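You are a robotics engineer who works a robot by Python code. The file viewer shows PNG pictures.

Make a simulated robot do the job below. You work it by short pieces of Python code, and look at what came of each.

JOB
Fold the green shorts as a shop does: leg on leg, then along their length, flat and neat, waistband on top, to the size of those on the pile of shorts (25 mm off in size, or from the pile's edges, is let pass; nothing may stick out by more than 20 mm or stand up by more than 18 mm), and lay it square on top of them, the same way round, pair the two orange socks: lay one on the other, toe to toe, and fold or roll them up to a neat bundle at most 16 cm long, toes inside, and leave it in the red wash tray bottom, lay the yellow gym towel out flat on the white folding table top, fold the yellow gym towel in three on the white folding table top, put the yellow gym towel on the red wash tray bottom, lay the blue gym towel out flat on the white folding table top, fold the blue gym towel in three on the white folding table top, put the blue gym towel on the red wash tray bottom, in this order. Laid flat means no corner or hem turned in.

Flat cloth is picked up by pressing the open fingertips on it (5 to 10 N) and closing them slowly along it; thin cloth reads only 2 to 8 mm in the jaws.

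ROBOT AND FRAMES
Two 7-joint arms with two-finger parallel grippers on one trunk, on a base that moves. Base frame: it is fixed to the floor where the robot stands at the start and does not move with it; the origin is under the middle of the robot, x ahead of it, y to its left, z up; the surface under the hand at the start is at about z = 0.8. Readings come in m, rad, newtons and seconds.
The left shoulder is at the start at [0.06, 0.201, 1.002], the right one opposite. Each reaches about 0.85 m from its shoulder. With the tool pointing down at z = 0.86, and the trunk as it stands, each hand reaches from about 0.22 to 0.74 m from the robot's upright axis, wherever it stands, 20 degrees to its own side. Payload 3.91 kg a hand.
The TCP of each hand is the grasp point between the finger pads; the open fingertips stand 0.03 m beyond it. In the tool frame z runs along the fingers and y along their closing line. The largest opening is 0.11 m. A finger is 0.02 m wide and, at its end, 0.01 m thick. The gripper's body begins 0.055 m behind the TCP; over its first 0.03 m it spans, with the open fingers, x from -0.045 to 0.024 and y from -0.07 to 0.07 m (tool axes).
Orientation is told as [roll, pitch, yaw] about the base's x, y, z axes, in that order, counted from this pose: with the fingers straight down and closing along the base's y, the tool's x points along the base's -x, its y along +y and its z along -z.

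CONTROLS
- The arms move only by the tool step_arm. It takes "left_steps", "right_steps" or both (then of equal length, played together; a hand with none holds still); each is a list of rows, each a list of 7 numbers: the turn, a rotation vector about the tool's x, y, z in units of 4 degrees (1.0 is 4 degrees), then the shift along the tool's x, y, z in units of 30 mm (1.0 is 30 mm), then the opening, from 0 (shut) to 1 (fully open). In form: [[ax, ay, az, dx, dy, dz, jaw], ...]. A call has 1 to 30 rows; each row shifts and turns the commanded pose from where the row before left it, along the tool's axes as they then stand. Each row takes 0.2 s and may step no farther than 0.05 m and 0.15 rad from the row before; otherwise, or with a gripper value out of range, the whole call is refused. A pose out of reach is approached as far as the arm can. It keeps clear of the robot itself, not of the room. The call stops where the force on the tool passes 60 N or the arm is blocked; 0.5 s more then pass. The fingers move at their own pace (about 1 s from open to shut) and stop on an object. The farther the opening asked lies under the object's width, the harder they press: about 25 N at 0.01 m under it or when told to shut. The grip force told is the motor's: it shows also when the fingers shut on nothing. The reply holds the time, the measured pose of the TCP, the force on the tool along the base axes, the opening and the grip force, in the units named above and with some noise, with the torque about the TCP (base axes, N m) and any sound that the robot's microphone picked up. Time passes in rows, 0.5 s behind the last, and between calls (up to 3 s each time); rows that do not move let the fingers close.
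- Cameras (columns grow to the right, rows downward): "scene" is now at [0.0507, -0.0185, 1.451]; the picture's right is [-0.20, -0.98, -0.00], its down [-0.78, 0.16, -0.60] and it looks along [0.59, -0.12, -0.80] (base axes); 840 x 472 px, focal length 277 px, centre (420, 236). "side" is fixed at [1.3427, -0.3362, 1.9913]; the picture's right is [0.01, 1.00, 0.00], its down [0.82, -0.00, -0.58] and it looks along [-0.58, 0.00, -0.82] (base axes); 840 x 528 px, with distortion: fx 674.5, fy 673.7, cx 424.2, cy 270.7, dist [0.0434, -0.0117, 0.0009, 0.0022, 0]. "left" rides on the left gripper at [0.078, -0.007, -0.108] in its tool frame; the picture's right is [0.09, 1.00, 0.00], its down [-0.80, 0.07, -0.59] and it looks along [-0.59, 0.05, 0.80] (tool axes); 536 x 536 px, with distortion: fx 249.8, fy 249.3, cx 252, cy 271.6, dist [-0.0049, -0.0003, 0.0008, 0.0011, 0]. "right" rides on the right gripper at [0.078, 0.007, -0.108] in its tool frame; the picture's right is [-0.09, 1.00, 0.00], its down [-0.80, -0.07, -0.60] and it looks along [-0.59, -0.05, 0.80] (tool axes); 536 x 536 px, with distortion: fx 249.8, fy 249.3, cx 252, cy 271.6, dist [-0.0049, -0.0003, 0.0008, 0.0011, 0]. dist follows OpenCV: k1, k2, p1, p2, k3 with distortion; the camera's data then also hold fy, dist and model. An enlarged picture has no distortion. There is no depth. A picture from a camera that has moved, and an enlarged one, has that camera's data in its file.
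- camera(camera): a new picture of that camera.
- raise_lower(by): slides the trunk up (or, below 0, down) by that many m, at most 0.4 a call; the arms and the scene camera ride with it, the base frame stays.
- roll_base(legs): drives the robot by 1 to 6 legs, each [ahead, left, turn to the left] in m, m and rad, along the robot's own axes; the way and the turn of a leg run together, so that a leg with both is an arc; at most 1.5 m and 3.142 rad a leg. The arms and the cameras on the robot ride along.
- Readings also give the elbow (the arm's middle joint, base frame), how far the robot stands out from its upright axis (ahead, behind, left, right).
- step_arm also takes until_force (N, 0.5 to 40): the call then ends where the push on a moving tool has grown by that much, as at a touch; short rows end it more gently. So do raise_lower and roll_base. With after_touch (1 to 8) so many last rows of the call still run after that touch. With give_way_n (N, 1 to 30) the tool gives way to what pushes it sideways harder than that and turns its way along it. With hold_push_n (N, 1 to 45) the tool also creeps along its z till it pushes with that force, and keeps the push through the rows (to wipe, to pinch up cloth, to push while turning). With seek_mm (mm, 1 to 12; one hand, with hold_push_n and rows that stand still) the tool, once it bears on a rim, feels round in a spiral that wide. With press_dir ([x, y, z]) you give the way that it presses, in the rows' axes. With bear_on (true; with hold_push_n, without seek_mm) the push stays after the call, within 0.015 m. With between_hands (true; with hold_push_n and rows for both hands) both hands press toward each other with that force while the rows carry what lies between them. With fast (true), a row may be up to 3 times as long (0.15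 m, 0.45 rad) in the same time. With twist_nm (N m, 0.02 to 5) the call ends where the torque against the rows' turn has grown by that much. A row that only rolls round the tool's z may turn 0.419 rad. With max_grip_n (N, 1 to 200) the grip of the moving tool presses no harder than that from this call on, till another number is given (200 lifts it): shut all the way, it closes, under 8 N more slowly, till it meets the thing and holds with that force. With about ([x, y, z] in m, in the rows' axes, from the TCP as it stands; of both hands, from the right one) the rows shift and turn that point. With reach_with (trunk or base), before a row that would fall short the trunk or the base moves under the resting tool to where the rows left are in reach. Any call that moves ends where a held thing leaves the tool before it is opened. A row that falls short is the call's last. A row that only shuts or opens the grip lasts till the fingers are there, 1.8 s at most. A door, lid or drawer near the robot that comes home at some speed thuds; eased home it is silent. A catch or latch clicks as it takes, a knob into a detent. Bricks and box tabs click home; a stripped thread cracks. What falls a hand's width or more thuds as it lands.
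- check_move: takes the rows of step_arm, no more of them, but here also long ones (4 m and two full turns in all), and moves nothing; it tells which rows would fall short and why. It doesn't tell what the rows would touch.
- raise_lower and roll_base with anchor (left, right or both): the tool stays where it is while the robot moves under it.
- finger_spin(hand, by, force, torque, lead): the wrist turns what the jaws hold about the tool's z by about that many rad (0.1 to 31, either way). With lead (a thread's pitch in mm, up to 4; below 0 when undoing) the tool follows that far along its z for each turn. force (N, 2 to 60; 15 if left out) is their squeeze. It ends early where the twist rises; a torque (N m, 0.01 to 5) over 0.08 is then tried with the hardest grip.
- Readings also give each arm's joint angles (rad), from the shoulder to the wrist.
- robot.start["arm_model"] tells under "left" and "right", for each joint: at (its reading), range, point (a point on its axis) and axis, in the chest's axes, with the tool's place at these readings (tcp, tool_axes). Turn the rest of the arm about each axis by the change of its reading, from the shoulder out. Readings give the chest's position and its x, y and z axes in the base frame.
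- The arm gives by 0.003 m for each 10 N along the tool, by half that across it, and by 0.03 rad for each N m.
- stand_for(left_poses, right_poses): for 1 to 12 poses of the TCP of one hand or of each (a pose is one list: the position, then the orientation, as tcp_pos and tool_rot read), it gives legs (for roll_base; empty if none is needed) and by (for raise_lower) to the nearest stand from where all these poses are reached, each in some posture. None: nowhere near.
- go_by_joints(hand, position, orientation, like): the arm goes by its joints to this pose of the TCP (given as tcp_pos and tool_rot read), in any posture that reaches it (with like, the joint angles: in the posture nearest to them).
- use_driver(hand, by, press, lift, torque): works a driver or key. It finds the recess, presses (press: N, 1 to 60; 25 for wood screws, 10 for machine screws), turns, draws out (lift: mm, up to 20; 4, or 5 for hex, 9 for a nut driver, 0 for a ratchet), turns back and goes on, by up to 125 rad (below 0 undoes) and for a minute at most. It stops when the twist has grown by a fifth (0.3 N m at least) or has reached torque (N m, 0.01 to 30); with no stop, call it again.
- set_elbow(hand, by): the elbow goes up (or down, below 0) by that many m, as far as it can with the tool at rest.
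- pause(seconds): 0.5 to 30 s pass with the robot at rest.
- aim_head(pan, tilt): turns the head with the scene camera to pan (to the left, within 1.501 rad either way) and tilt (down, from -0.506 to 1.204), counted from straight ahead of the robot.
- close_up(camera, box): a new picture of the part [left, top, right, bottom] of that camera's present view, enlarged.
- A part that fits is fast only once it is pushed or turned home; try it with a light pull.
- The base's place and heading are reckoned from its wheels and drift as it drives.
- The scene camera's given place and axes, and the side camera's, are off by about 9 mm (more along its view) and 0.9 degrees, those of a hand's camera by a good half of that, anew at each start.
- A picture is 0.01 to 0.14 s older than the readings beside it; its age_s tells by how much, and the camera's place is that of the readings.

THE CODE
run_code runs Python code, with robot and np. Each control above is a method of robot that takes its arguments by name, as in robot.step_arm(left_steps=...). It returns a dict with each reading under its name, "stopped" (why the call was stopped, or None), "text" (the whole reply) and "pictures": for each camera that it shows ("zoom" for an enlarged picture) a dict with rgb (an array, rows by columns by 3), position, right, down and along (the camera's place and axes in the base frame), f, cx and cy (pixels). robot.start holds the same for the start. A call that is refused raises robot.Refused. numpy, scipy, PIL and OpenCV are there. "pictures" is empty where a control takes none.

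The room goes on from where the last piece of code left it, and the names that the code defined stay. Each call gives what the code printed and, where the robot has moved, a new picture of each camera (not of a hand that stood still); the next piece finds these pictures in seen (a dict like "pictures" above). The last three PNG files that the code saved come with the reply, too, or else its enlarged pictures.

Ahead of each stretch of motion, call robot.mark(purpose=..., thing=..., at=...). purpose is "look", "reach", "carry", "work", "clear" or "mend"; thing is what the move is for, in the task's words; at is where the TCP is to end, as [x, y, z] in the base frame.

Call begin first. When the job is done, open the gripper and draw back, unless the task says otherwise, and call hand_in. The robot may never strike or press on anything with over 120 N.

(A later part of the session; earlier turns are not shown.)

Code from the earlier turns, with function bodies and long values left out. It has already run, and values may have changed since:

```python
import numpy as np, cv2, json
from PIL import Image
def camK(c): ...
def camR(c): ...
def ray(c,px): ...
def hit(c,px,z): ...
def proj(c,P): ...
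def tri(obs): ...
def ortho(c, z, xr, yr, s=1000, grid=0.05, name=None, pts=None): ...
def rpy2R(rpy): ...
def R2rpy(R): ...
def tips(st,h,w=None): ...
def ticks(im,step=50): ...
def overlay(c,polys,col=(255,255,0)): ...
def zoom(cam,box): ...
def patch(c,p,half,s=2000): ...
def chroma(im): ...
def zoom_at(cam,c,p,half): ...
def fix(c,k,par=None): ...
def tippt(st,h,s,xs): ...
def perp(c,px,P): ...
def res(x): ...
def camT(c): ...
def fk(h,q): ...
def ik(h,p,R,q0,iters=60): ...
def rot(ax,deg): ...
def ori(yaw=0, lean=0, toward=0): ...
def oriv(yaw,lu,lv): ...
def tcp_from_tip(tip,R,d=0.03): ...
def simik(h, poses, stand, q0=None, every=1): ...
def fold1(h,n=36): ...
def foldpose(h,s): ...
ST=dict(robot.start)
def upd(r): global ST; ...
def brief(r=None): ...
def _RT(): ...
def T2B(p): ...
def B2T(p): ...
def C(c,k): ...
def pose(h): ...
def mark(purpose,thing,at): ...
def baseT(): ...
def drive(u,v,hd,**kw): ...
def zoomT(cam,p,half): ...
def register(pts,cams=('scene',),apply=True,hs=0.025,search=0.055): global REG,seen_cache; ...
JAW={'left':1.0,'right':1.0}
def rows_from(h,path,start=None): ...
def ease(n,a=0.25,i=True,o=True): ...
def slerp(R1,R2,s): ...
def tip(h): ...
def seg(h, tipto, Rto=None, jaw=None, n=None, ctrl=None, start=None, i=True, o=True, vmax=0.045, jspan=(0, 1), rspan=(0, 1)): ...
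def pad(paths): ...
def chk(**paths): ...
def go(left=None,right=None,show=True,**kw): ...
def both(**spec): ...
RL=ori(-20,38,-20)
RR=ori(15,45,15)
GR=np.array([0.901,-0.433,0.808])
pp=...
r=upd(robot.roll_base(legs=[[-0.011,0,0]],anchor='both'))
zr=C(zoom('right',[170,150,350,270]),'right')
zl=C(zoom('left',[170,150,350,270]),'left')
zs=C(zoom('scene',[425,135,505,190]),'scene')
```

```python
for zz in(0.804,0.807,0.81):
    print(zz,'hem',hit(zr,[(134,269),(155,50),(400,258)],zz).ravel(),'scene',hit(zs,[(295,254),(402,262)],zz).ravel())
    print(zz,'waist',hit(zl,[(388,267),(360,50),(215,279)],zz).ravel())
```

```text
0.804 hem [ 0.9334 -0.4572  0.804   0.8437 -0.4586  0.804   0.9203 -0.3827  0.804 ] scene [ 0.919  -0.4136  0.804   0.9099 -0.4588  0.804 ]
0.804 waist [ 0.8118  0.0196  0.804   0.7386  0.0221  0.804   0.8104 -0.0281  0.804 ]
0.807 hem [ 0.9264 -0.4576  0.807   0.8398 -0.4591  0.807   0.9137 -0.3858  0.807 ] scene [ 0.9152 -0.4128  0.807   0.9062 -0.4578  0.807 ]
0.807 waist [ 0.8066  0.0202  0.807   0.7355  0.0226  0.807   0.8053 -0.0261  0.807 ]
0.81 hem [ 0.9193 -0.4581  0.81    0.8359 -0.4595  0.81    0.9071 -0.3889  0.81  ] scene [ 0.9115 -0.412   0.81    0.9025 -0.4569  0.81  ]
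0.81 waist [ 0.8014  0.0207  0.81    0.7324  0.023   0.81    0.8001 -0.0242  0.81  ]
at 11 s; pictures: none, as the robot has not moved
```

```python
GL=np.array([0.787,-0.009,0.812]);GR=np.array([0.902,-0.429,0.812])
mark('reach','green shorts',GR)
r=go(**both(left=dict(tipto=GL,Rto=RL,vmax=0.015),right=dict(tipto=GR,Rto=RR,vmax=0.015)))
print([l for l in r['text'].split('\n') if 'trunk l' in l])
def still(h,n,jaw=None): return [[0,0,0,0,0,0,JAW[h] if jaw is None else jaw]]*n
PD=[float(np.sin(np.radians(41.5))),0,float(np.cos(np.radians(41.5)))]
r=upd(robot.step_arm(left_steps=still('left',5),right_steps=still('right',5),hold_push_n=7,press_dir=PD))
print(r['text']);brief()
```

```text
left tipT [ 0.7859 -0.0083  0.8117] z [ 0.58 -0.21 -0.79] w 0.0403 F [0.7, -0.1, 0.5] q [ 0.04  1.16  0.15  0.92 -0.27  0.5  -0.41]
right tipT [ 0.9002 -0.4286  0.8114] z [ 0.68  0.18 -0.71] w 0.0403 F [0.4, 0.0, 0.3] q [ 0.31  1.24  0.29  0.65 -0.45  0.48 -0.28]
base [0.0057, -0.2254, 0.002] chest z 1.0064 t 13.4
  left miss mm [-1.   0.7 -0.2] deg 0.2
  right miss mm [-1.7  0.6 -0.5] deg 0.4
[]
clock: 14.7
left_tcp_pos: [0.7591, -0.1014, 0.8325]
left_tool_rot: [0.004, -0.672, -0.487]
left_wrist_force: [1.2, -1.1, 7.6]
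left_mean force: [0.66, -0.56, 4.2]
left_torque: [0.03, -0.02, -0.02]
left_gripper_width: 0.0403
left_gripper_force: 0.1
left_joint angles: [0.045, 1.161, 0.155, 0.927, -0.267, 0.48, -0.421]
left_elbow: [0.371, 0.036, 1.124]
right_tcp_pos: [0.8119, -0.5443, 0.8303]
right_tool_rot: [-0.005, -0.791, 0.124]
right_wrist_force: [-1.7, 0.3, 8.3]
right_mean force: [-0.3, 0.28, 4.03]
right_torque: [0.0, -0.04, -0.01]
right_gripper_width: 0.0403
right_gripper_force: 0.2
right_joint angles: [0.309, 1.246, 0.293, 0.641, -0.45, 0.473, -0.284]
right_elbow: [0.367, -0.555, 1.07]
left joints allow a turn about the tool's z of: [2.967, -4.014]
right joints allow a turn about the tool's z of: [3.84, -2.793]
trunk travel left (down, up): [-0.446, 0.144]
robot x, y, heading: [0.0057, -0.2254, 0.001]
stands out: [0.84, 0.29, 0.33, 0.41]
chest position: [0.0052, -0.2271, 1.0067]
chest axes: [[1.0, 0.0009, -0.0034], [-0.0009, 1.0, 0.0017], [0.0034, -0.0017, 1.0]]
head pan, tilt: [-0.201, 0.925]
stops so far: 1
left tipT [ 0.7854 -0.0083  0.809 ] z [ 0.59 -0.21 -0.78] w 0.0403 F [1.2, -1.1, 7.6] q [ 0.04  1.16  0.16  0.93 -0.27  0.48 -0.42]
right tipT [ 0.901  -0.4283  0.8092] z [ 0.69  0.18 -0.7 ] w 0.0403 F [-1.7, 0.3, 8.3] q [ 0.31  1.25  0.29  0.64 -0.45  0.47 -0.28]
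base [0.0057, -0.2254, 0.001] chest z 1.0067 t 14.7
at 15 s; pictures: scene, right, left, side
```

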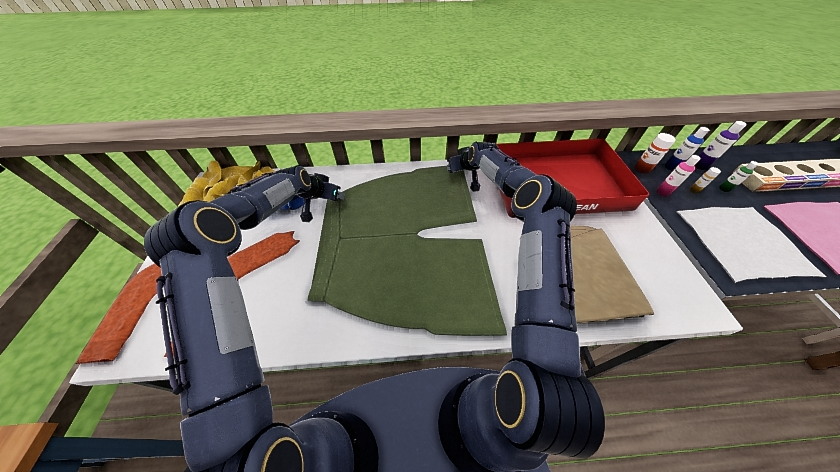

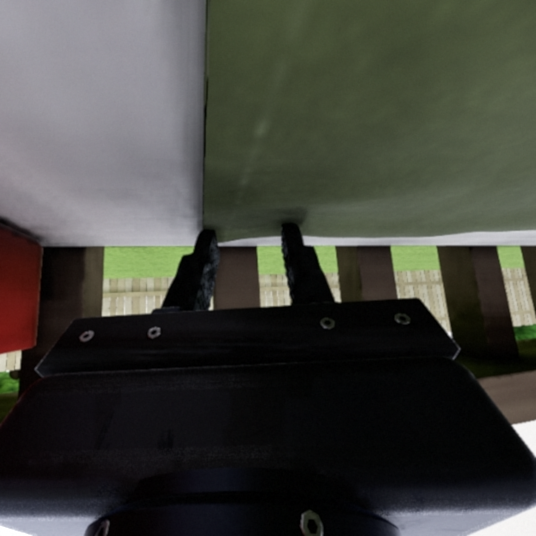

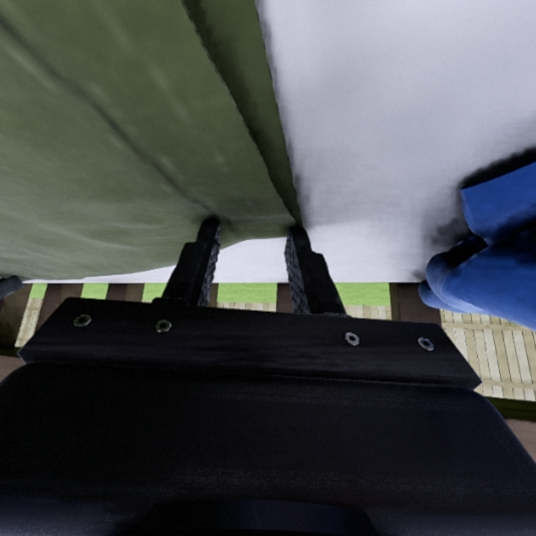

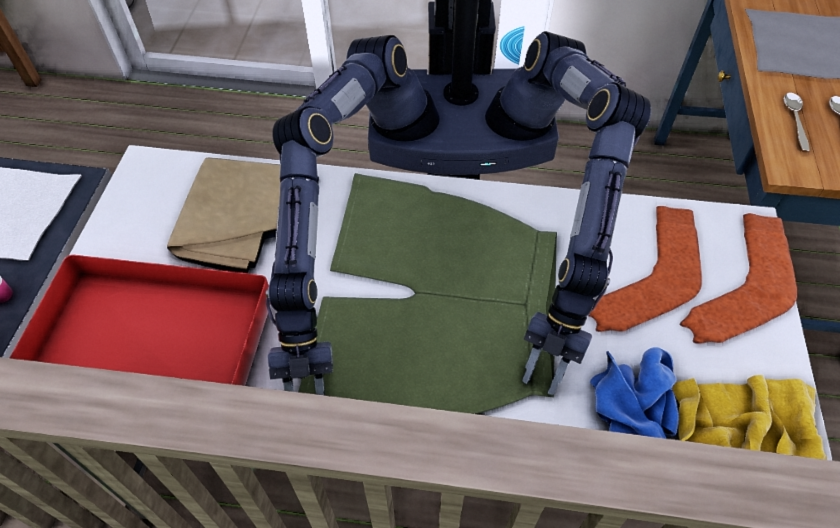

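```python
def pinch_rows(h,shift=0.0,n=8,tail=2):
    j0=JAW[h];rows=[]
    for i in range(n+tail):
        j=max(0,j0*(1-(i+1)/n));dy=shift/n/0.03 if 1<=i<=n else 0
        rows.append([0,0,0,0,float(dy),0,float(j)])
    return rows
mark('reach','green shorts',GR)
r=upd(robot.step_arm(left_steps=pinch_rows('left',-0.015),right_steps=pinch_rows('right',0.015),hold_push_n=7,press_dir=PD))
JAW['left']=JAW['right']=0.0
print(r['text']);brief()
zr=zoom('right',[150,130,370,310]);zl=zoom('left',[150,130,370,310])
Image.fromarray(np.hstack([zr['rgb'],zl['rgb']])).save('a.png')
Image.fromarray(zoom('side',[490,330,600,410])['rgb']).save('b.png')
```

```text
clock: 17.2
left_tcp_pos: [0.7528, -0.1142, 0.8326]
left_tool_rot: [0.005, -0.672, -0.485]
left_wrist_force: [0.9, 1.7, 8.2]
left_torque: [0.04, 0.04, -0.02]
left_gripper_width: 0.0025
left_gripper_force: 20.1
left_joint angles: [0.014, 1.147, 0.127, 0.97, -0.272, 0.449, -0.377]
left_elbow: [0.37, 0.028, 1.132]
right_tcp_pos: [0.81, -0.5309, 0.8305]
right_tool_rot: [0.002, -0.794, 0.12]
right_wrist_force: [0.9, -1.7, 7.7]
right_torque: [-0.06, -0.04, -0.04]
right_gripper_width: 0.0076
right_gripper_force: 7.7
right_joint angles: [0.29, 1.23, 0.269, 0.686, -0.454, 0.443, -0.244]
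right_elbow: [0.367, -0.551, 1.077]
left joints allow a turn about the tool's z of: [2.967, -4.014]
right joints allow a turn about the tool's z of: [3.84, -2.967]
trunk travel left (down, up): [-0.446, 0.144]
robot x, y, heading: [0.0057, -0.2254, 0.002]
stands out: [0.84, 0.29, 0.32, 0.4]
chest position: [0.0054, -0.227, 1.0065]
chest axes: [[1.0, 0.0009, -0.0035], [-0.0009, 1.0, 0.0016], [0.0035, -0.0016, 1.0]]
head pan, tilt: [-0.201, 0.925]
stops so far: 1
left tipT [ 0.7809 -0.0218  0.8091] z [ 0.59 -0.21 -0.78] w 0.0025 F [0.9, 1.7, 8.2] q [ 0.01  1.15  0.13  0.97 -0.27  0.45 -0.38]
right tipT [ 0.8973 -0.4151  0.8095] z [ 0.69  0.18 -0.7 ] w 0.0076 F [0.9, -1.7, 7.7] q [ 0.29  1.23  0.27  0.69 -0.45  0.44 -0.24]
base [0.0057, -0.2254, 0.002] chest z 1.0065 t 17.2
at 17 s; pictures: scene, right, left, side, a.png, b.png
```

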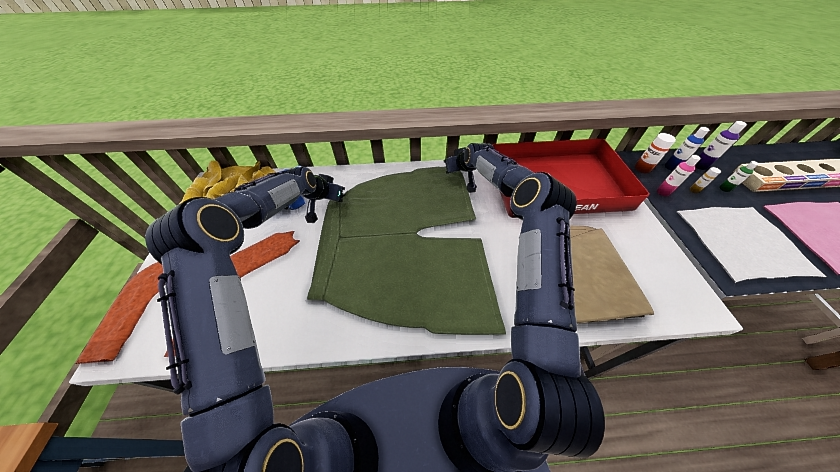

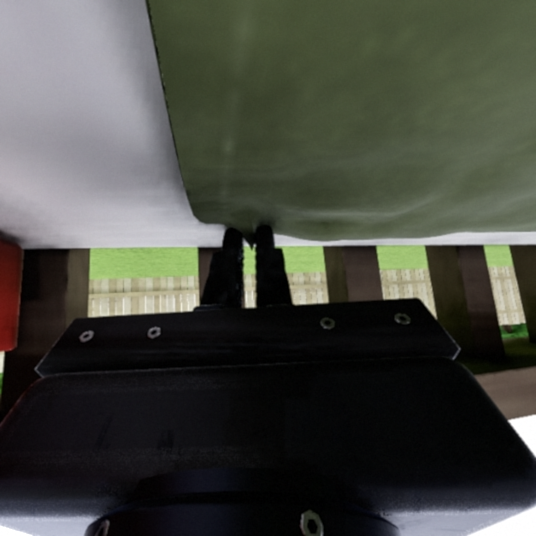

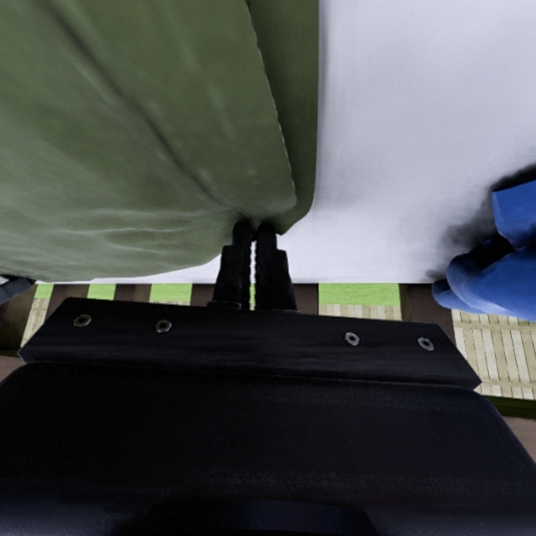

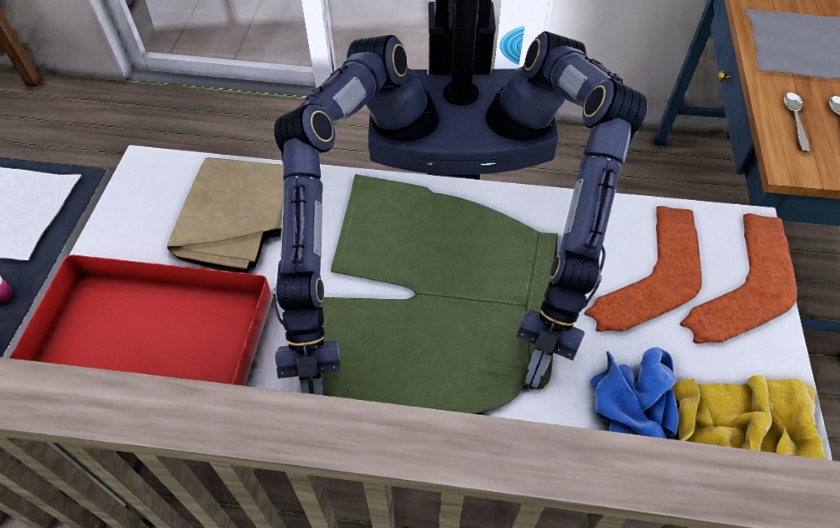

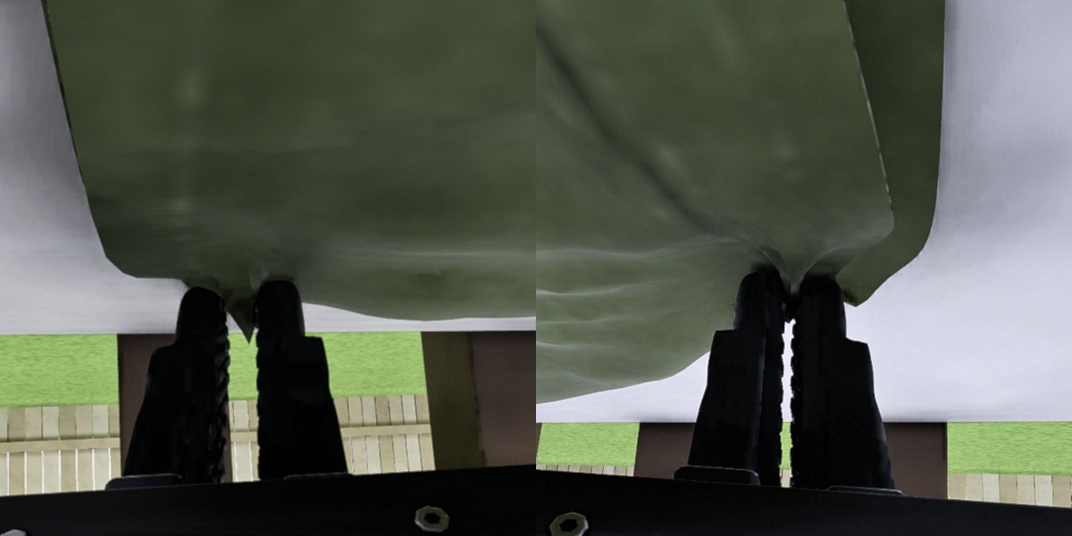

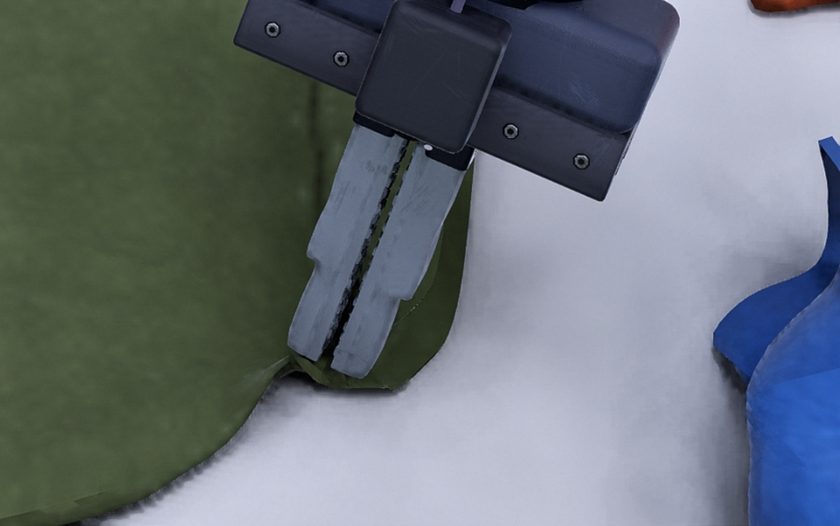

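```python
T0={h:tip(h) for h in('left','right')}
def foldpose(h,s,uc=0.598,yend=140):
    r=T0[h][0]-0.598;v=T0[h][1]
    sg,y0,l0=(-1,20,38.5) if h=='left' else (1,15,45.5)
    a=np.pi*s
    t=np.array([uc+r*np.cos(a)*(1-0.02*np.sin(a)),v,0.809+r*0.94*np.sin(a)+0.004*s])
    R=ori(sg*(y0+(yend-y0)*s),l0+(28-l0)*s,sg*(y0+(75-y0)*s))
    return tcp_from_tip(t,R),R,0.0
ss=0.2*ease(10,o=True)
pp={h:[foldpose(h,0)]+[foldpose(h,s) for s in ss] for h in T0}
chk(**pp)
mark('work','green shorts',pp['right'][-1][0])
r=go(**pp)
print(ST['left_gripper_force'],ST['right_gripper_force'])
zr=zoom('right',[150,130,370,310]);zl=zoom('left',[150,130,370,310])
Image.fromarray(np.hstack([zr['rgb'],zl['rgb']])).save('a.png')
Image.fromarray(zoom('side',[260,160,620,420])['rgb']).save('b.png')
```

```text
11 rows: every row is in reach
left tipT [ 0.7442 -0.0224  0.9075] z [ 0.5  -0.31 -0.81] w 0.0025 F [0.6, -1.6, 0.0] q [ 0.08  0.95  0.32  1.01 -0.3   0.74 -0.77]
right tipT [ 0.8381 -0.4132  0.9708] z [ 0.59  0.3  -0.75] w 0.0032 F [-0.1, 1.5, -1.2] q [ 0.33  0.89  0.45  0.83 -0.42  0.8  -0.65]
base [0.0057, -0.2254, 0.002] chest z 1.0064 t 19.8
  left miss mm [ 0.3 -0.4 -3.2] deg 0.8
  right miss mm [ 1.   2.  -4.2] deg 0.7
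20.0 25.4
at 20 s; pictures: scene, right, left, side, a.png, b.png
```

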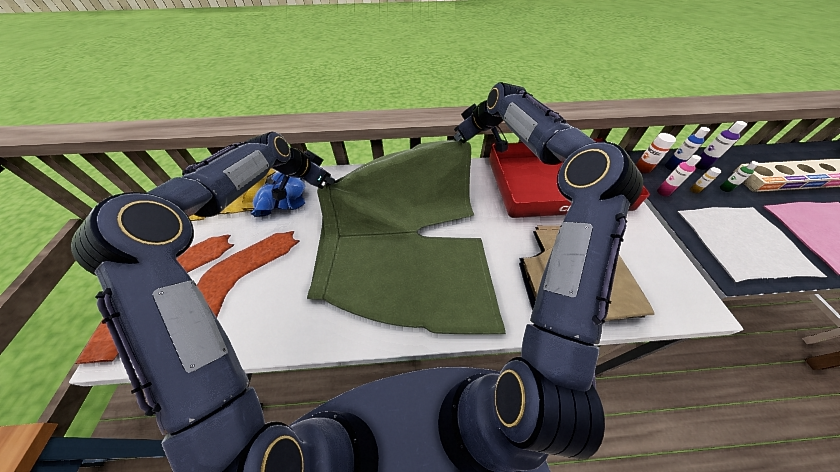

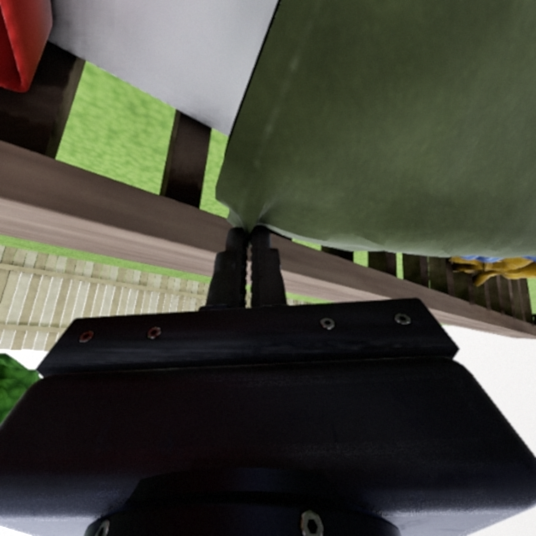

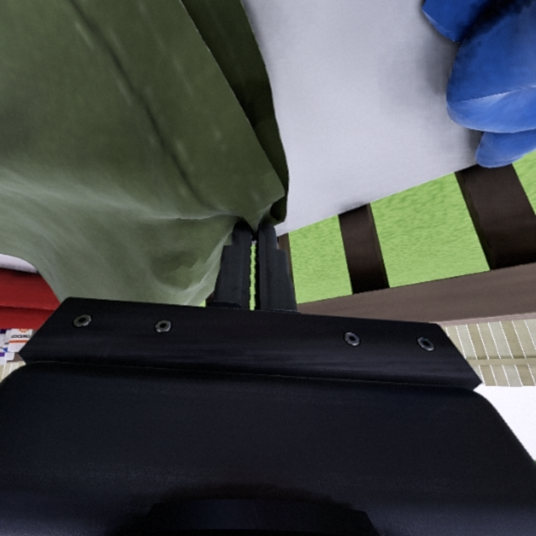

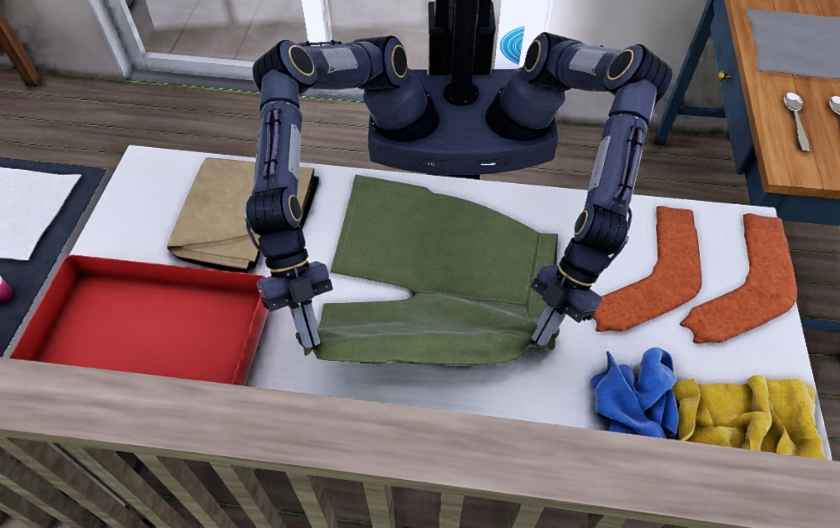

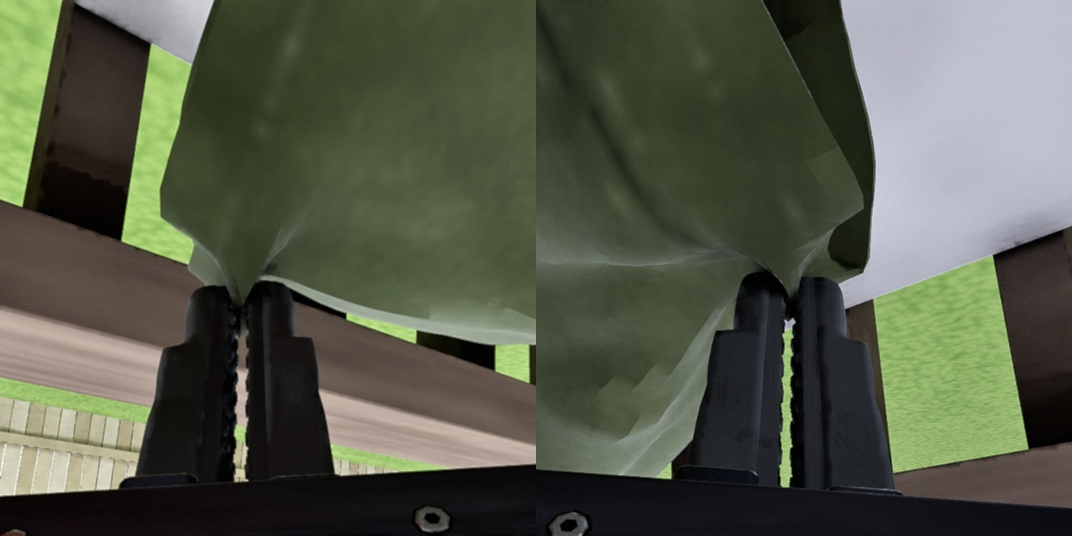

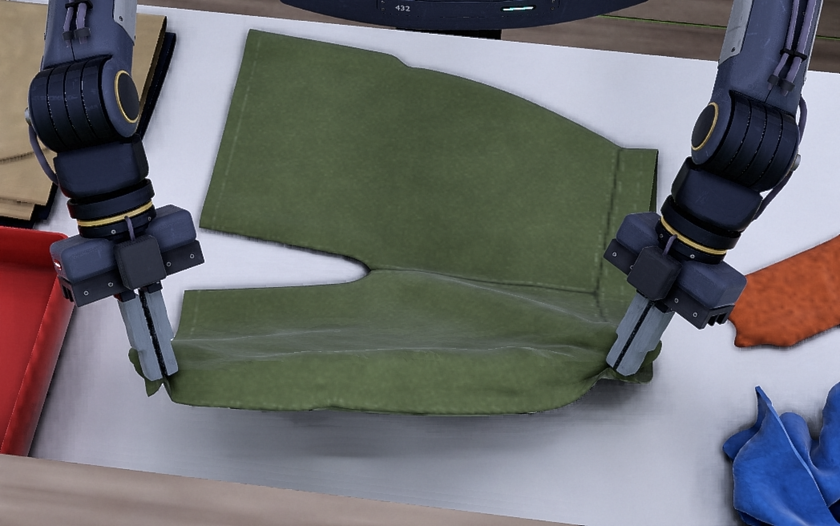

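```python
T0['left'][1]-=0.002;T0['right'][1]+=0.002
SM={h:np.arccos(0.0575/(T0[h][0]-0.598))/np.pi for h in T0}
def fp(h,sa,so,**k):
    p,R,_=foldpose(h,sa,**k);t=p+R[:,2]*0.03;R=foldpose(h,so,**k)[1]
    return tcp_from_tip(t,R),R,0.0
pp={h:[fp(h,0.2+(SM[h]-0.2)*e,0.2+0.3*e) for e in ease(11)] for h in T0}
chk(**pp)
for h in T0:
    q=simik(h,pp[h],(*baseT(),1.0065),q0=ST[h+'_joint angles'],every=20)
    u,v,hd=baseT()
    simik(h,[fp(h,1-SM[h]+SM[h]*e,0.5+0.5*e) for e in ease(20)],(u-0.115,v,hd,1.0065),q0=q,every=5)
r=go(**pp)
u,v,hd=baseT()
r=drive(u-0.115,v,hd);brief(r);print(baseT())
Image.fromarray(zoom('side',[260,120,620,380])['rgb']).save('b.png')
```

```text
11 rows: every row is in reach
left 0 [ 0.07  0.94  0.31  1.02 -0.31  0.73 -0.77] err 0.0000 elbow [0.33 0.1  1.18]
left 10 [ 0.22  0.73  0.54  1.22 -0.32  0.94 -1.31] err 0.0000 elbow [0.27 0.14 1.22]
left 0 [ 0.22  0.73  0.54  1.21 -0.32  0.95 -1.32] err 0.0000 elbow [0.15 0.14 1.22]
left 5 [ 0.33  0.68  0.62  1.39 -0.32  0.91 -1.54] err 0.0000 elbow [0.13 0.16 1.23]
left 10 [ 0.48  0.69  0.72  1.58 -0.39  0.86 -1.85] err 0.0000 elbow [0.12 0.19 1.21]
left 15 [ 0.59  0.83  0.8   1.65 -0.57  0.84 -2.1 ] err 0.0000 elbow [0.13 0.22 1.17]
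left 19 [ 0.63  0.92  0.86  1.64 -0.7   0.87 -2.15] err 0.0000 elbow [0.14 0.23 1.14]
right 0 [ 0.34  0.87  0.46  0.84 -0.41  0.81 -0.67] err 0.0000 elbow [ 0.39 -0.54  1.18]
right 10 [ 0.64  0.39  0.75  1.3  -0.23  1.05 -1.24] err 0.0000 elbow [ 0.25 -0.58  1.27]
right 0 [ 0.64  0.38  0.75  1.3  -0.23  1.06 -1.24] err 0.0000 elbow [ 0.13 -0.58  1.27]
right 5 [ 0.91  0.17  0.86  1.62 -0.01  0.99 -1.63] err 0.0000 elbow [ 0.07 -0.57  1.3 ]
right 10 [ 1.12 -0.02  0.83  2.02  0.27  0.88 -2.32] err 0.0000 elbow [ 0.02 -0.53  1.32]
right 15 [ 1.23  0.25  0.89  2.24 -0.03  0.58 -2.57] err 0.0000 elbow [ 0.06 -0.6   1.28]
right 19 [ 1.29  0.47  0.97  2.25 -0.45  0.52 -2.35] err 0.0000 elbow [ 0.09 -0.65  1.24]
left tipT [ 0.6537 -0.0245  0.9733] z [ 0.37 -0.4  -0.84] w 0.0025 F [0.5, -2.5, 0.4] q [ 0.23  0.72  0.54  1.23 -0.31  0.93 -1.32]
right tipT [ 0.654  -0.4135  1.0867] z [ 0.42  0.42 -0.8 ] w 0.0032 F [0.8, 2.3, -1.1] q [ 0.65  0.38  0.77  1.32 -0.24  1.04 -1.23]
base [0.0057, -0.2254, 0.002] chest z 1.0066 t 22.6
  left miss mm [-0.7 -0.8 -0.5] deg 0.4
  right miss mm [-0.4 -0.4 -0.2] deg 0.2
left tipT [ 0.5406 -0.0229  0.973 ] z [ 0.37 -0.4  -0.84] w 0.0025 F [0.5, -2.1, 0.2] q [ 0.23  0.73  0.54  1.23 -0.31  0.93 -1.32]
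right tipT [ 0.5403 -0.4119  1.0872] z [ 0.43  0.42 -0.8 ] w 0.0032 F [0.7, 2.2, -1.4] q [ 0.65  0.39  0.76  1.31 -0.24  1.04 -1.23]
base [-0.1103, -0.207, -0.002] chest z 1.0064 t 24.3
(np.float64(-0.07914795536518307), np.float64(-0.22476839695887788), np.float64(7.695408440973835))
at 24 s; pictures: scene, right, left, side, b.png
```

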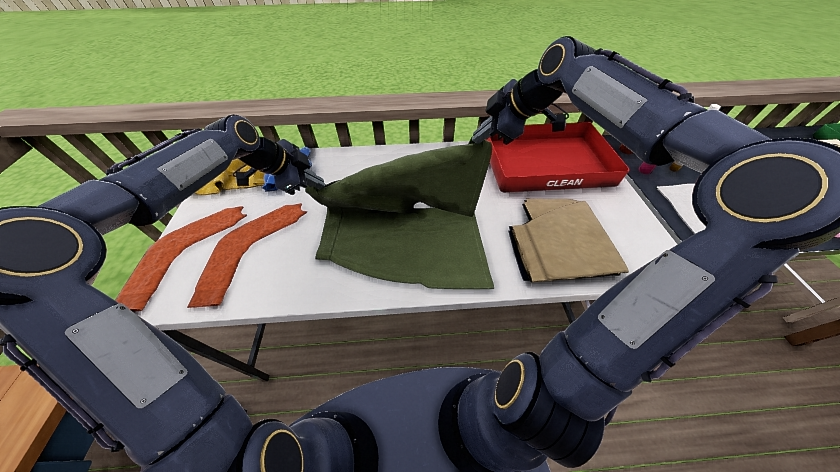

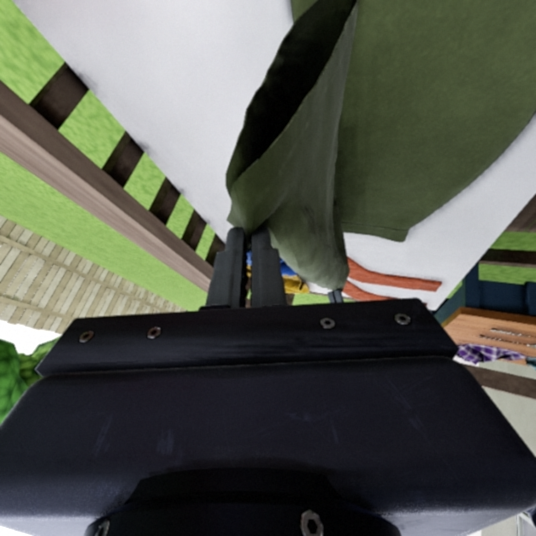

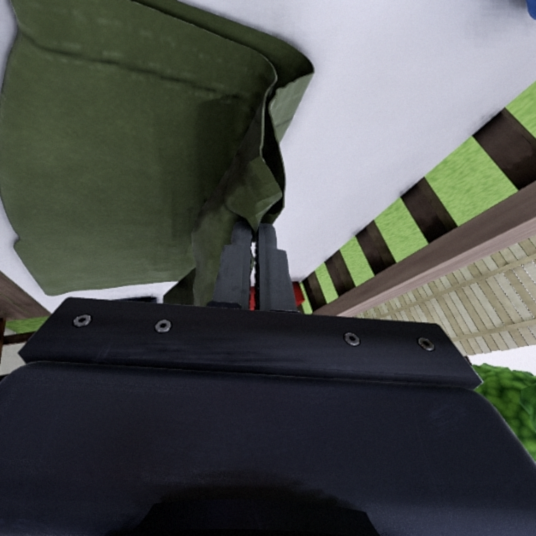

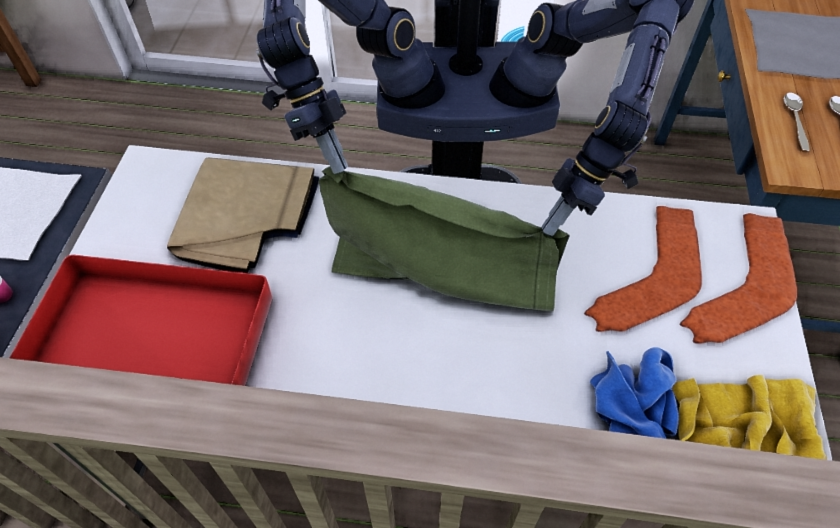

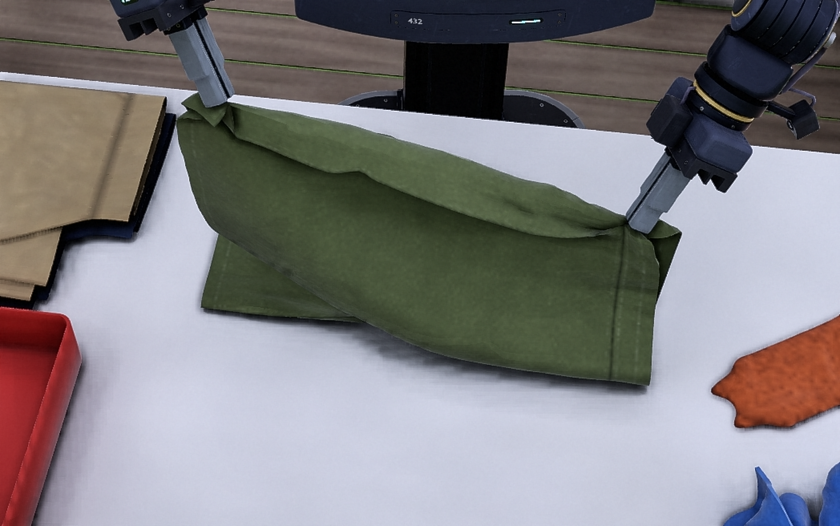

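```python
register([(0.597,0.089),(0.294,0.24),(0.294,0.32),(0.4815,-0.552,0.823),(0.297,-0.552,0.823),(0.475,0.227)],cams=('scene',),apply=False)
z=C(zoom('scene',[290,130,520,300]),'scene')
ortho(z,0.806,(0.25,0.68),(-0.55,0.1),s=1600,grid=0.05,name='a.png')
Image.fromarray(z['rgb']).save('b.png')
Image.fromarray(np.hstack([zoom('right',[150,0,420,300])['rgb'],zoom('left',[130,20,400,290])['rgb']])).save('c.png')
```

```text
scene [0.597 0.089] 0.98 [-0.     -0.0005]
scene [0.294 0.24 ] 0.98 [ 0.0075 -0.    ]
scene [0.294 0.32 ] 0.98 [ 0.0045 -0.    ]
scene [ 0.4815 -0.552 ] 0.73 [ 0.003 -0.003]
scene [ 0.297 -0.552] 0.8 [-0.      0.0035]
scene [0.475 0.227] 0.99 [-0.0005 -0.0015]
dth deg -0.4903861469235481 shift at centre [ 0.0029 -0.0005] res 0.004440834446442943
at 26 s; pictures: a.png, b.png, c.png
```

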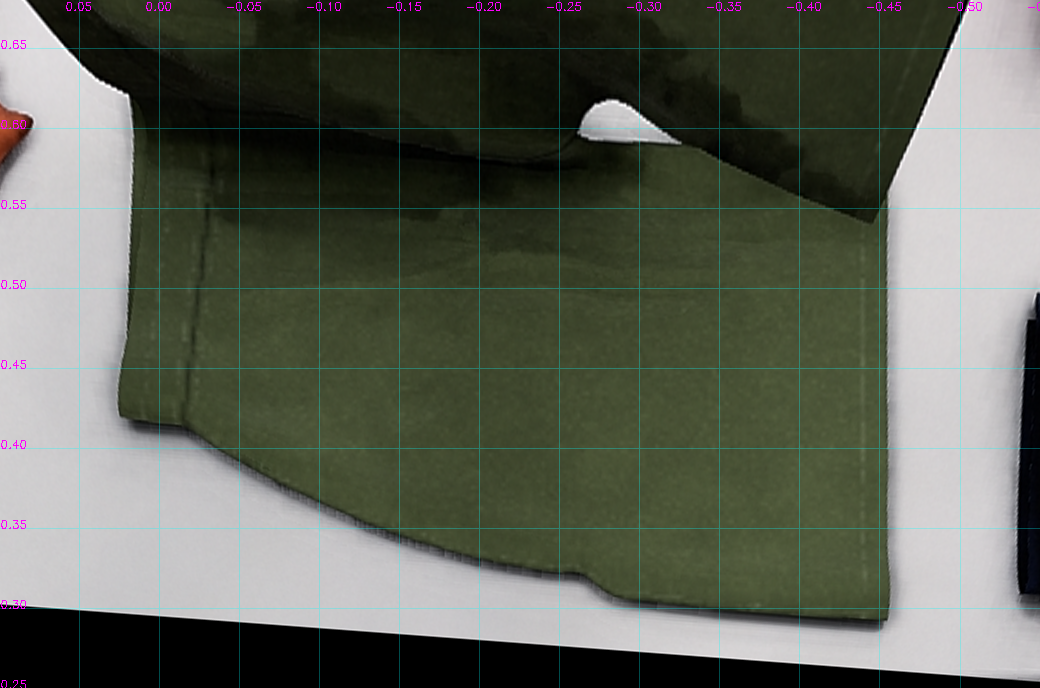

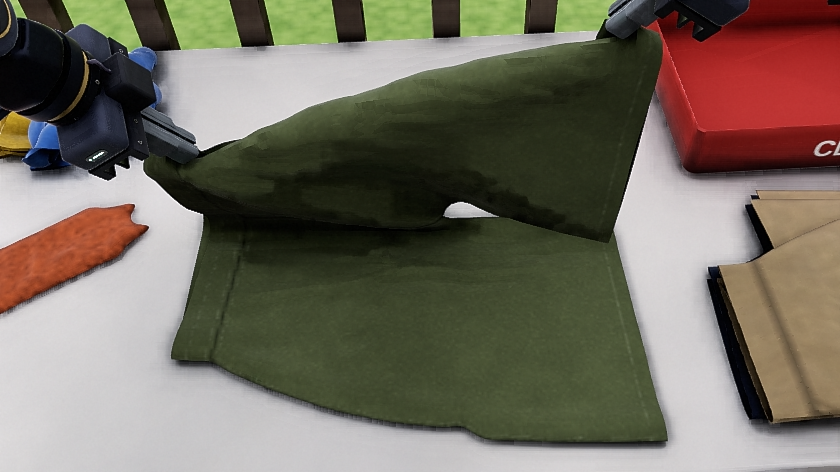

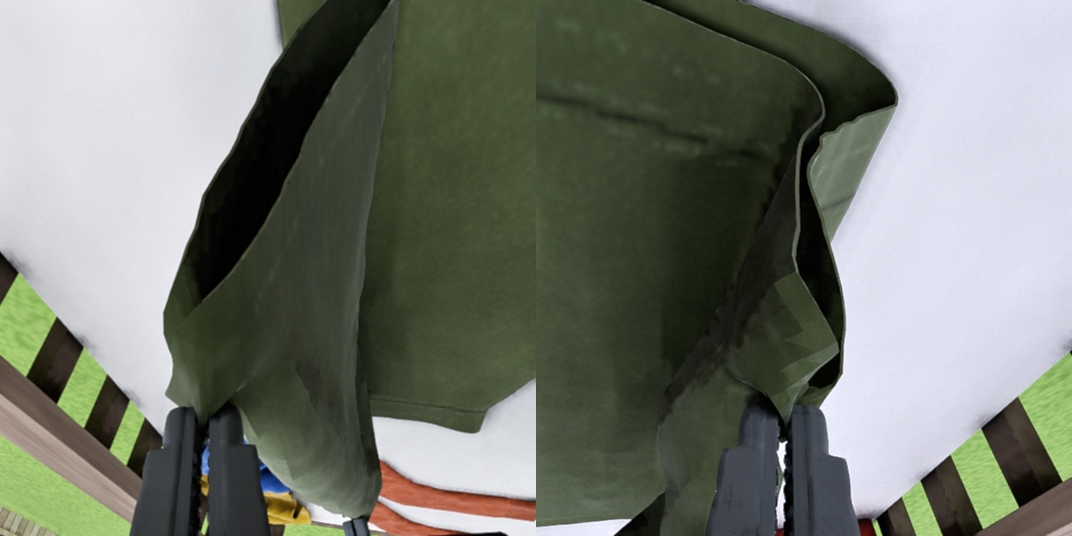

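```python
brief()
END={'left':np.array([0.432,-0.022,0.818]),'right':np.array([0.308,-0.408,0.818])}
UCH={'left':0.612,'right':0.603}
def down_pose(h,e):
    t0=TA[h];uc=UCH[h];z0=0.809
    a0=np.arctan2(t0[2]-z0,t0[0]-uc);r0=np.hypot(t0[2]-z0,t0[0]-uc)
    a1=np.arctan2(END[h][2]-z0,END[h][0]-uc);r1=np.hypot(END[h][2]-z0,END[h][0]-uc)
    a=a0+(a1-a0)*e;r=r0+(r1-r0)*e-0.012*np.sin(np.pi*e)
    v=t0[1]+(END[h][1]-t0[1])*e+(-1 if h=='left' else 1)*0.004*np.sin(np.pi*e)
    R=foldpose(h,0.5+0.5*e,yend=150)[1]
    if e<0.2: R=slerp(foldpose(h,0.5+0.5*e,yend=140)[1],R,e/0.2)
    return tcp_from_tip([uc+r*np.cos(a),v,z0+r*np.sin(a)],R),R,0.0
TA={h:tip(h) for h in T0}
chk(**{h:[down_pose(h,e) for e in ease(20)] for h in T0})
pp={h:[down_pose(h,0.75*e) for e in ease(13)] for h in T0}
mark('work','green shorts',pp['right'][-1][0])
r=go(**pp)
Image.fromarray(zoom('side',[260,120,620,380])['rgb']).save('b.png')
Image.fromarray(zoom('scene',[270,150,560,320])['rgb']).save('a.png')
```

```text
left tipT [ 0.5406 -0.0229  0.973 ] z [ 0.37 -0.4  -0.84] w 0.0025 F [0.5, -2.1, 0.2] q [ 0.23  0.73  0.54  1.23 -0.31  0.93 -1.32]
right tipT [ 0.5403 -0.4119  1.0872] z [ 0.43  0.42 -0.8 ] w 0.0032 F [0.7, 2.2, -1.4] q [ 0.65  0.39  0.76  1.31 -0.24  1.04 -1.23]
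base [-0.1103, -0.207, -0.002] chest z 1.0064 t 24.3
20 rows: every row is in reach
left tipT [ 0.4498 -0.0255  0.8639] z [ 0.18 -0.46 -0.87] w 0.0025 F [-0.7, -2.3, 0.0] q [ 0.5   0.81  0.73  1.54 -0.47  0.86 -2.17]
right tipT [ 0.337  -0.4059  0.9086] z [ 0.19  0.46 -0.87] w 0.0032 F [1.5, 2.1, -0.5] q [ 1.15  0.15  0.89  2.13  0.09  0.7  -2.57]
base [-0.1104, -0.207, -0.002] chest z 1.0064 t 28.7
  left miss mm [ 0.1 -0.3 -0.3] deg 0.4
  right miss mm [ 0.1  0.3 -0.5] deg 0.3
at 29 s; pictures: scene, right, left, side, b.png, a.png
```

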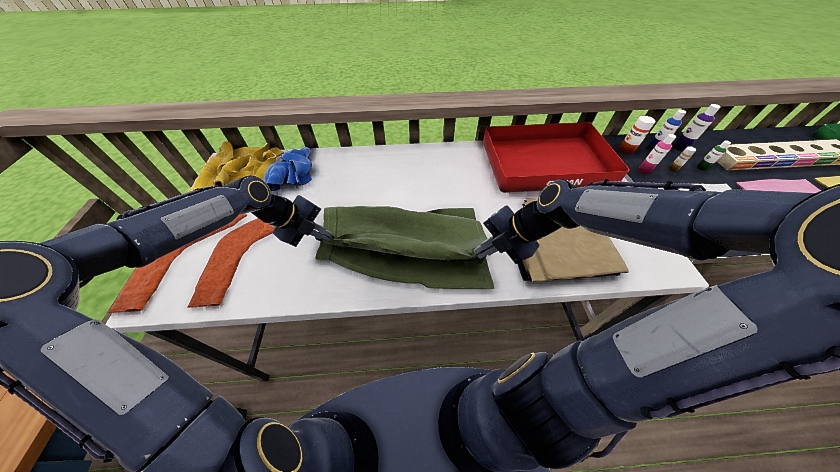

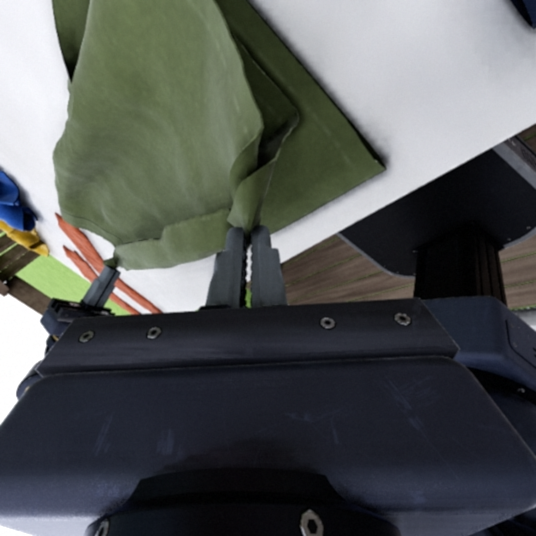

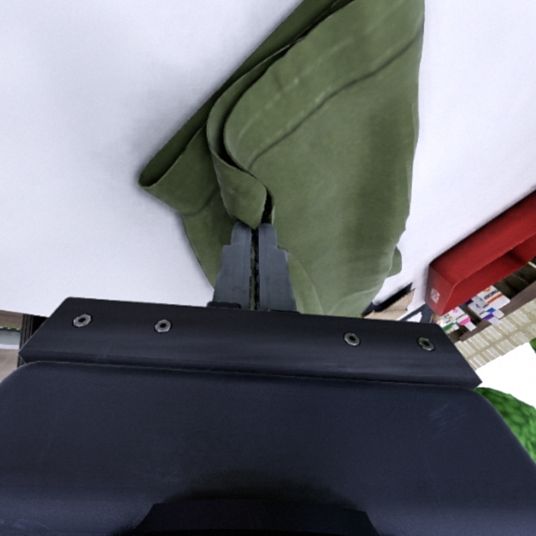

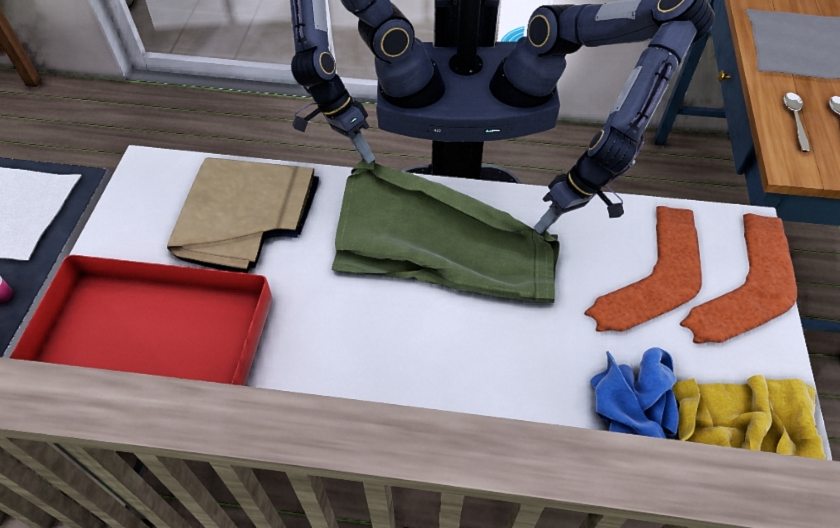

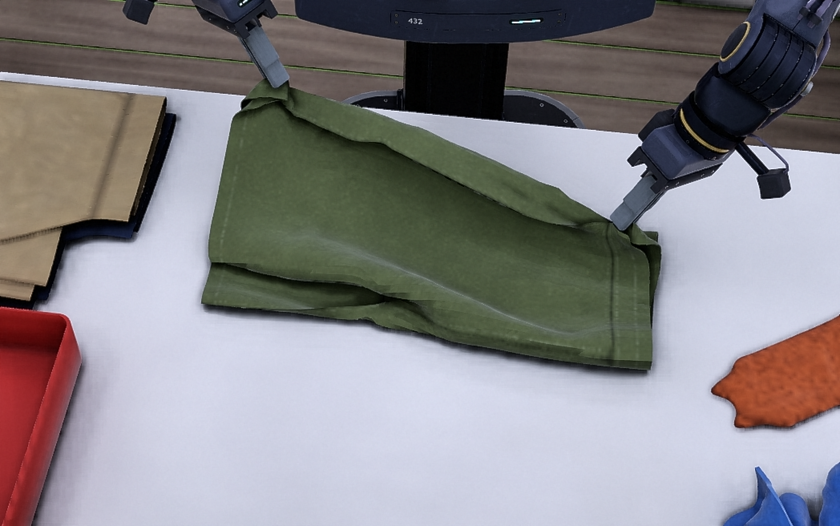

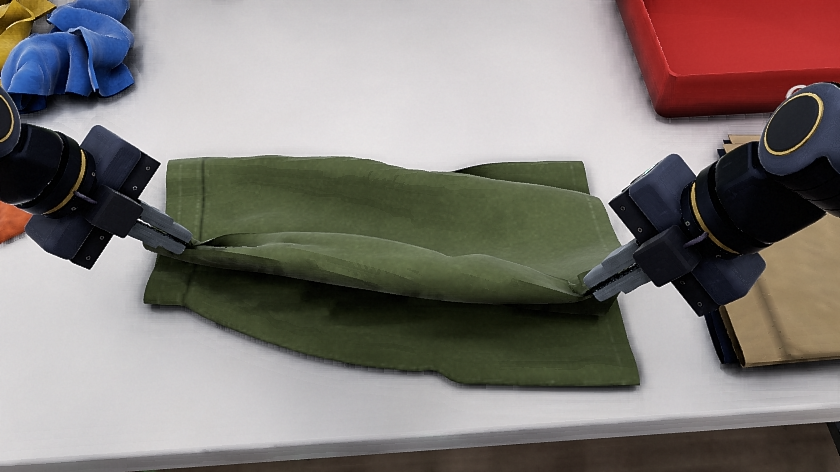

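```python
a=C(zoom('side',[260,120,620,380]),'side');b=C(zoom('scene',[270,150,560,320]),'scene')
print('upper inner hem',tri([(a,(212,263)),(b,(598,197))]))
print('lower inner hem',tri([(a,(202,303)),(b,(583,162))]))
print('waist centre',tri([(a,(650,368)),(b,(168,160))]))
print('flap notch',tri([(a,(378,142)),(b,(450,257))]))
print('lower corners',hit(b,[(145,301),(640,383)],0.806))
ortho(a,0.81,(0.25,0.68),(-0.55,0.1),s=1400,name='a.png')
```

```text
upper inner hem (array([ 0.5174, -0.4564,  0.8129]), [0.0034, 0.0034])
lower inner hem (array([ 0.5714, -0.453 ,  0.8132]), [0.0004, 0.0004])
waist centre (array([0.599 , 0.0174, 0.8256]), [0.002, 0.002])
flap notch (array([ 0.392 , -0.2865,  0.8905]), [0.0029, 0.0029])
lower corners [[ 0.4215  0.0236  0.806 ]
 [ 0.2938 -0.4553  0.806 ]]
at 29 s; pictures: a.png
```

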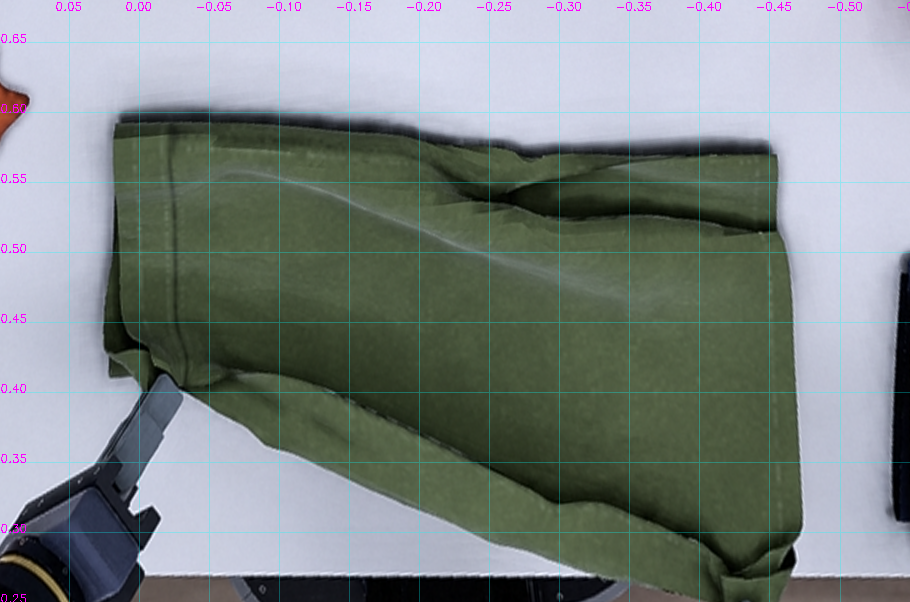

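```python
def fR(h,s): return foldpose(h,s,yend=150)[1]
pp=both(left=dict(tipto=[0.615,-0.026,0.975],Rto=fR('left',0.56),ctrl=[[0.49,-0.026,0.975]],vmax=0.04),
        right=dict(tipto=[0.61,-0.406,1.078],Rto=fR('right',0.56),ctrl=[[0.41,-0.406,1.09]],vmax=0.04))
chk(**pp)
mark('mend','green shorts',pp['right'][-1][0])
r=go(**pp)
a=C(zoom('side',[260,120,620,380]),'side');b=C(zoom('scene',[290,120,540,300]),'scene')
Image.fromarray(ticks(a['rgb'])).save('a.png');Image.fromarray(ticks(b['rgb'])).save('b.png')
```

```text
12 rows: every row is in reach
left tipT [ 0.6153 -0.0265  0.9752] z [ 0.34 -0.41 -0.85] w 0.0025 F [0.7, -0.7, -0.2] q [ 0.1   1.    0.55  0.71 -0.39  1.19 -1.58]
right tipT [ 0.6094 -0.4068  1.0792] z [ 0.39  0.44 -0.81] w 0.0032 F [0.8, 1.3, -0.9] q [ 0.47  0.64  0.72  0.95 -0.36  1.2  -1.44]
base [-0.1104, -0.207, -0.002] chest z 1.0058 t 31.9
  left miss mm [ 0.2 -0.8  0.3] deg 0.5
  right miss mm [-0.7 -0.9  1.1] deg 0.3
at 32 s; pictures: scene, right, left, side, a.png, b.png
```

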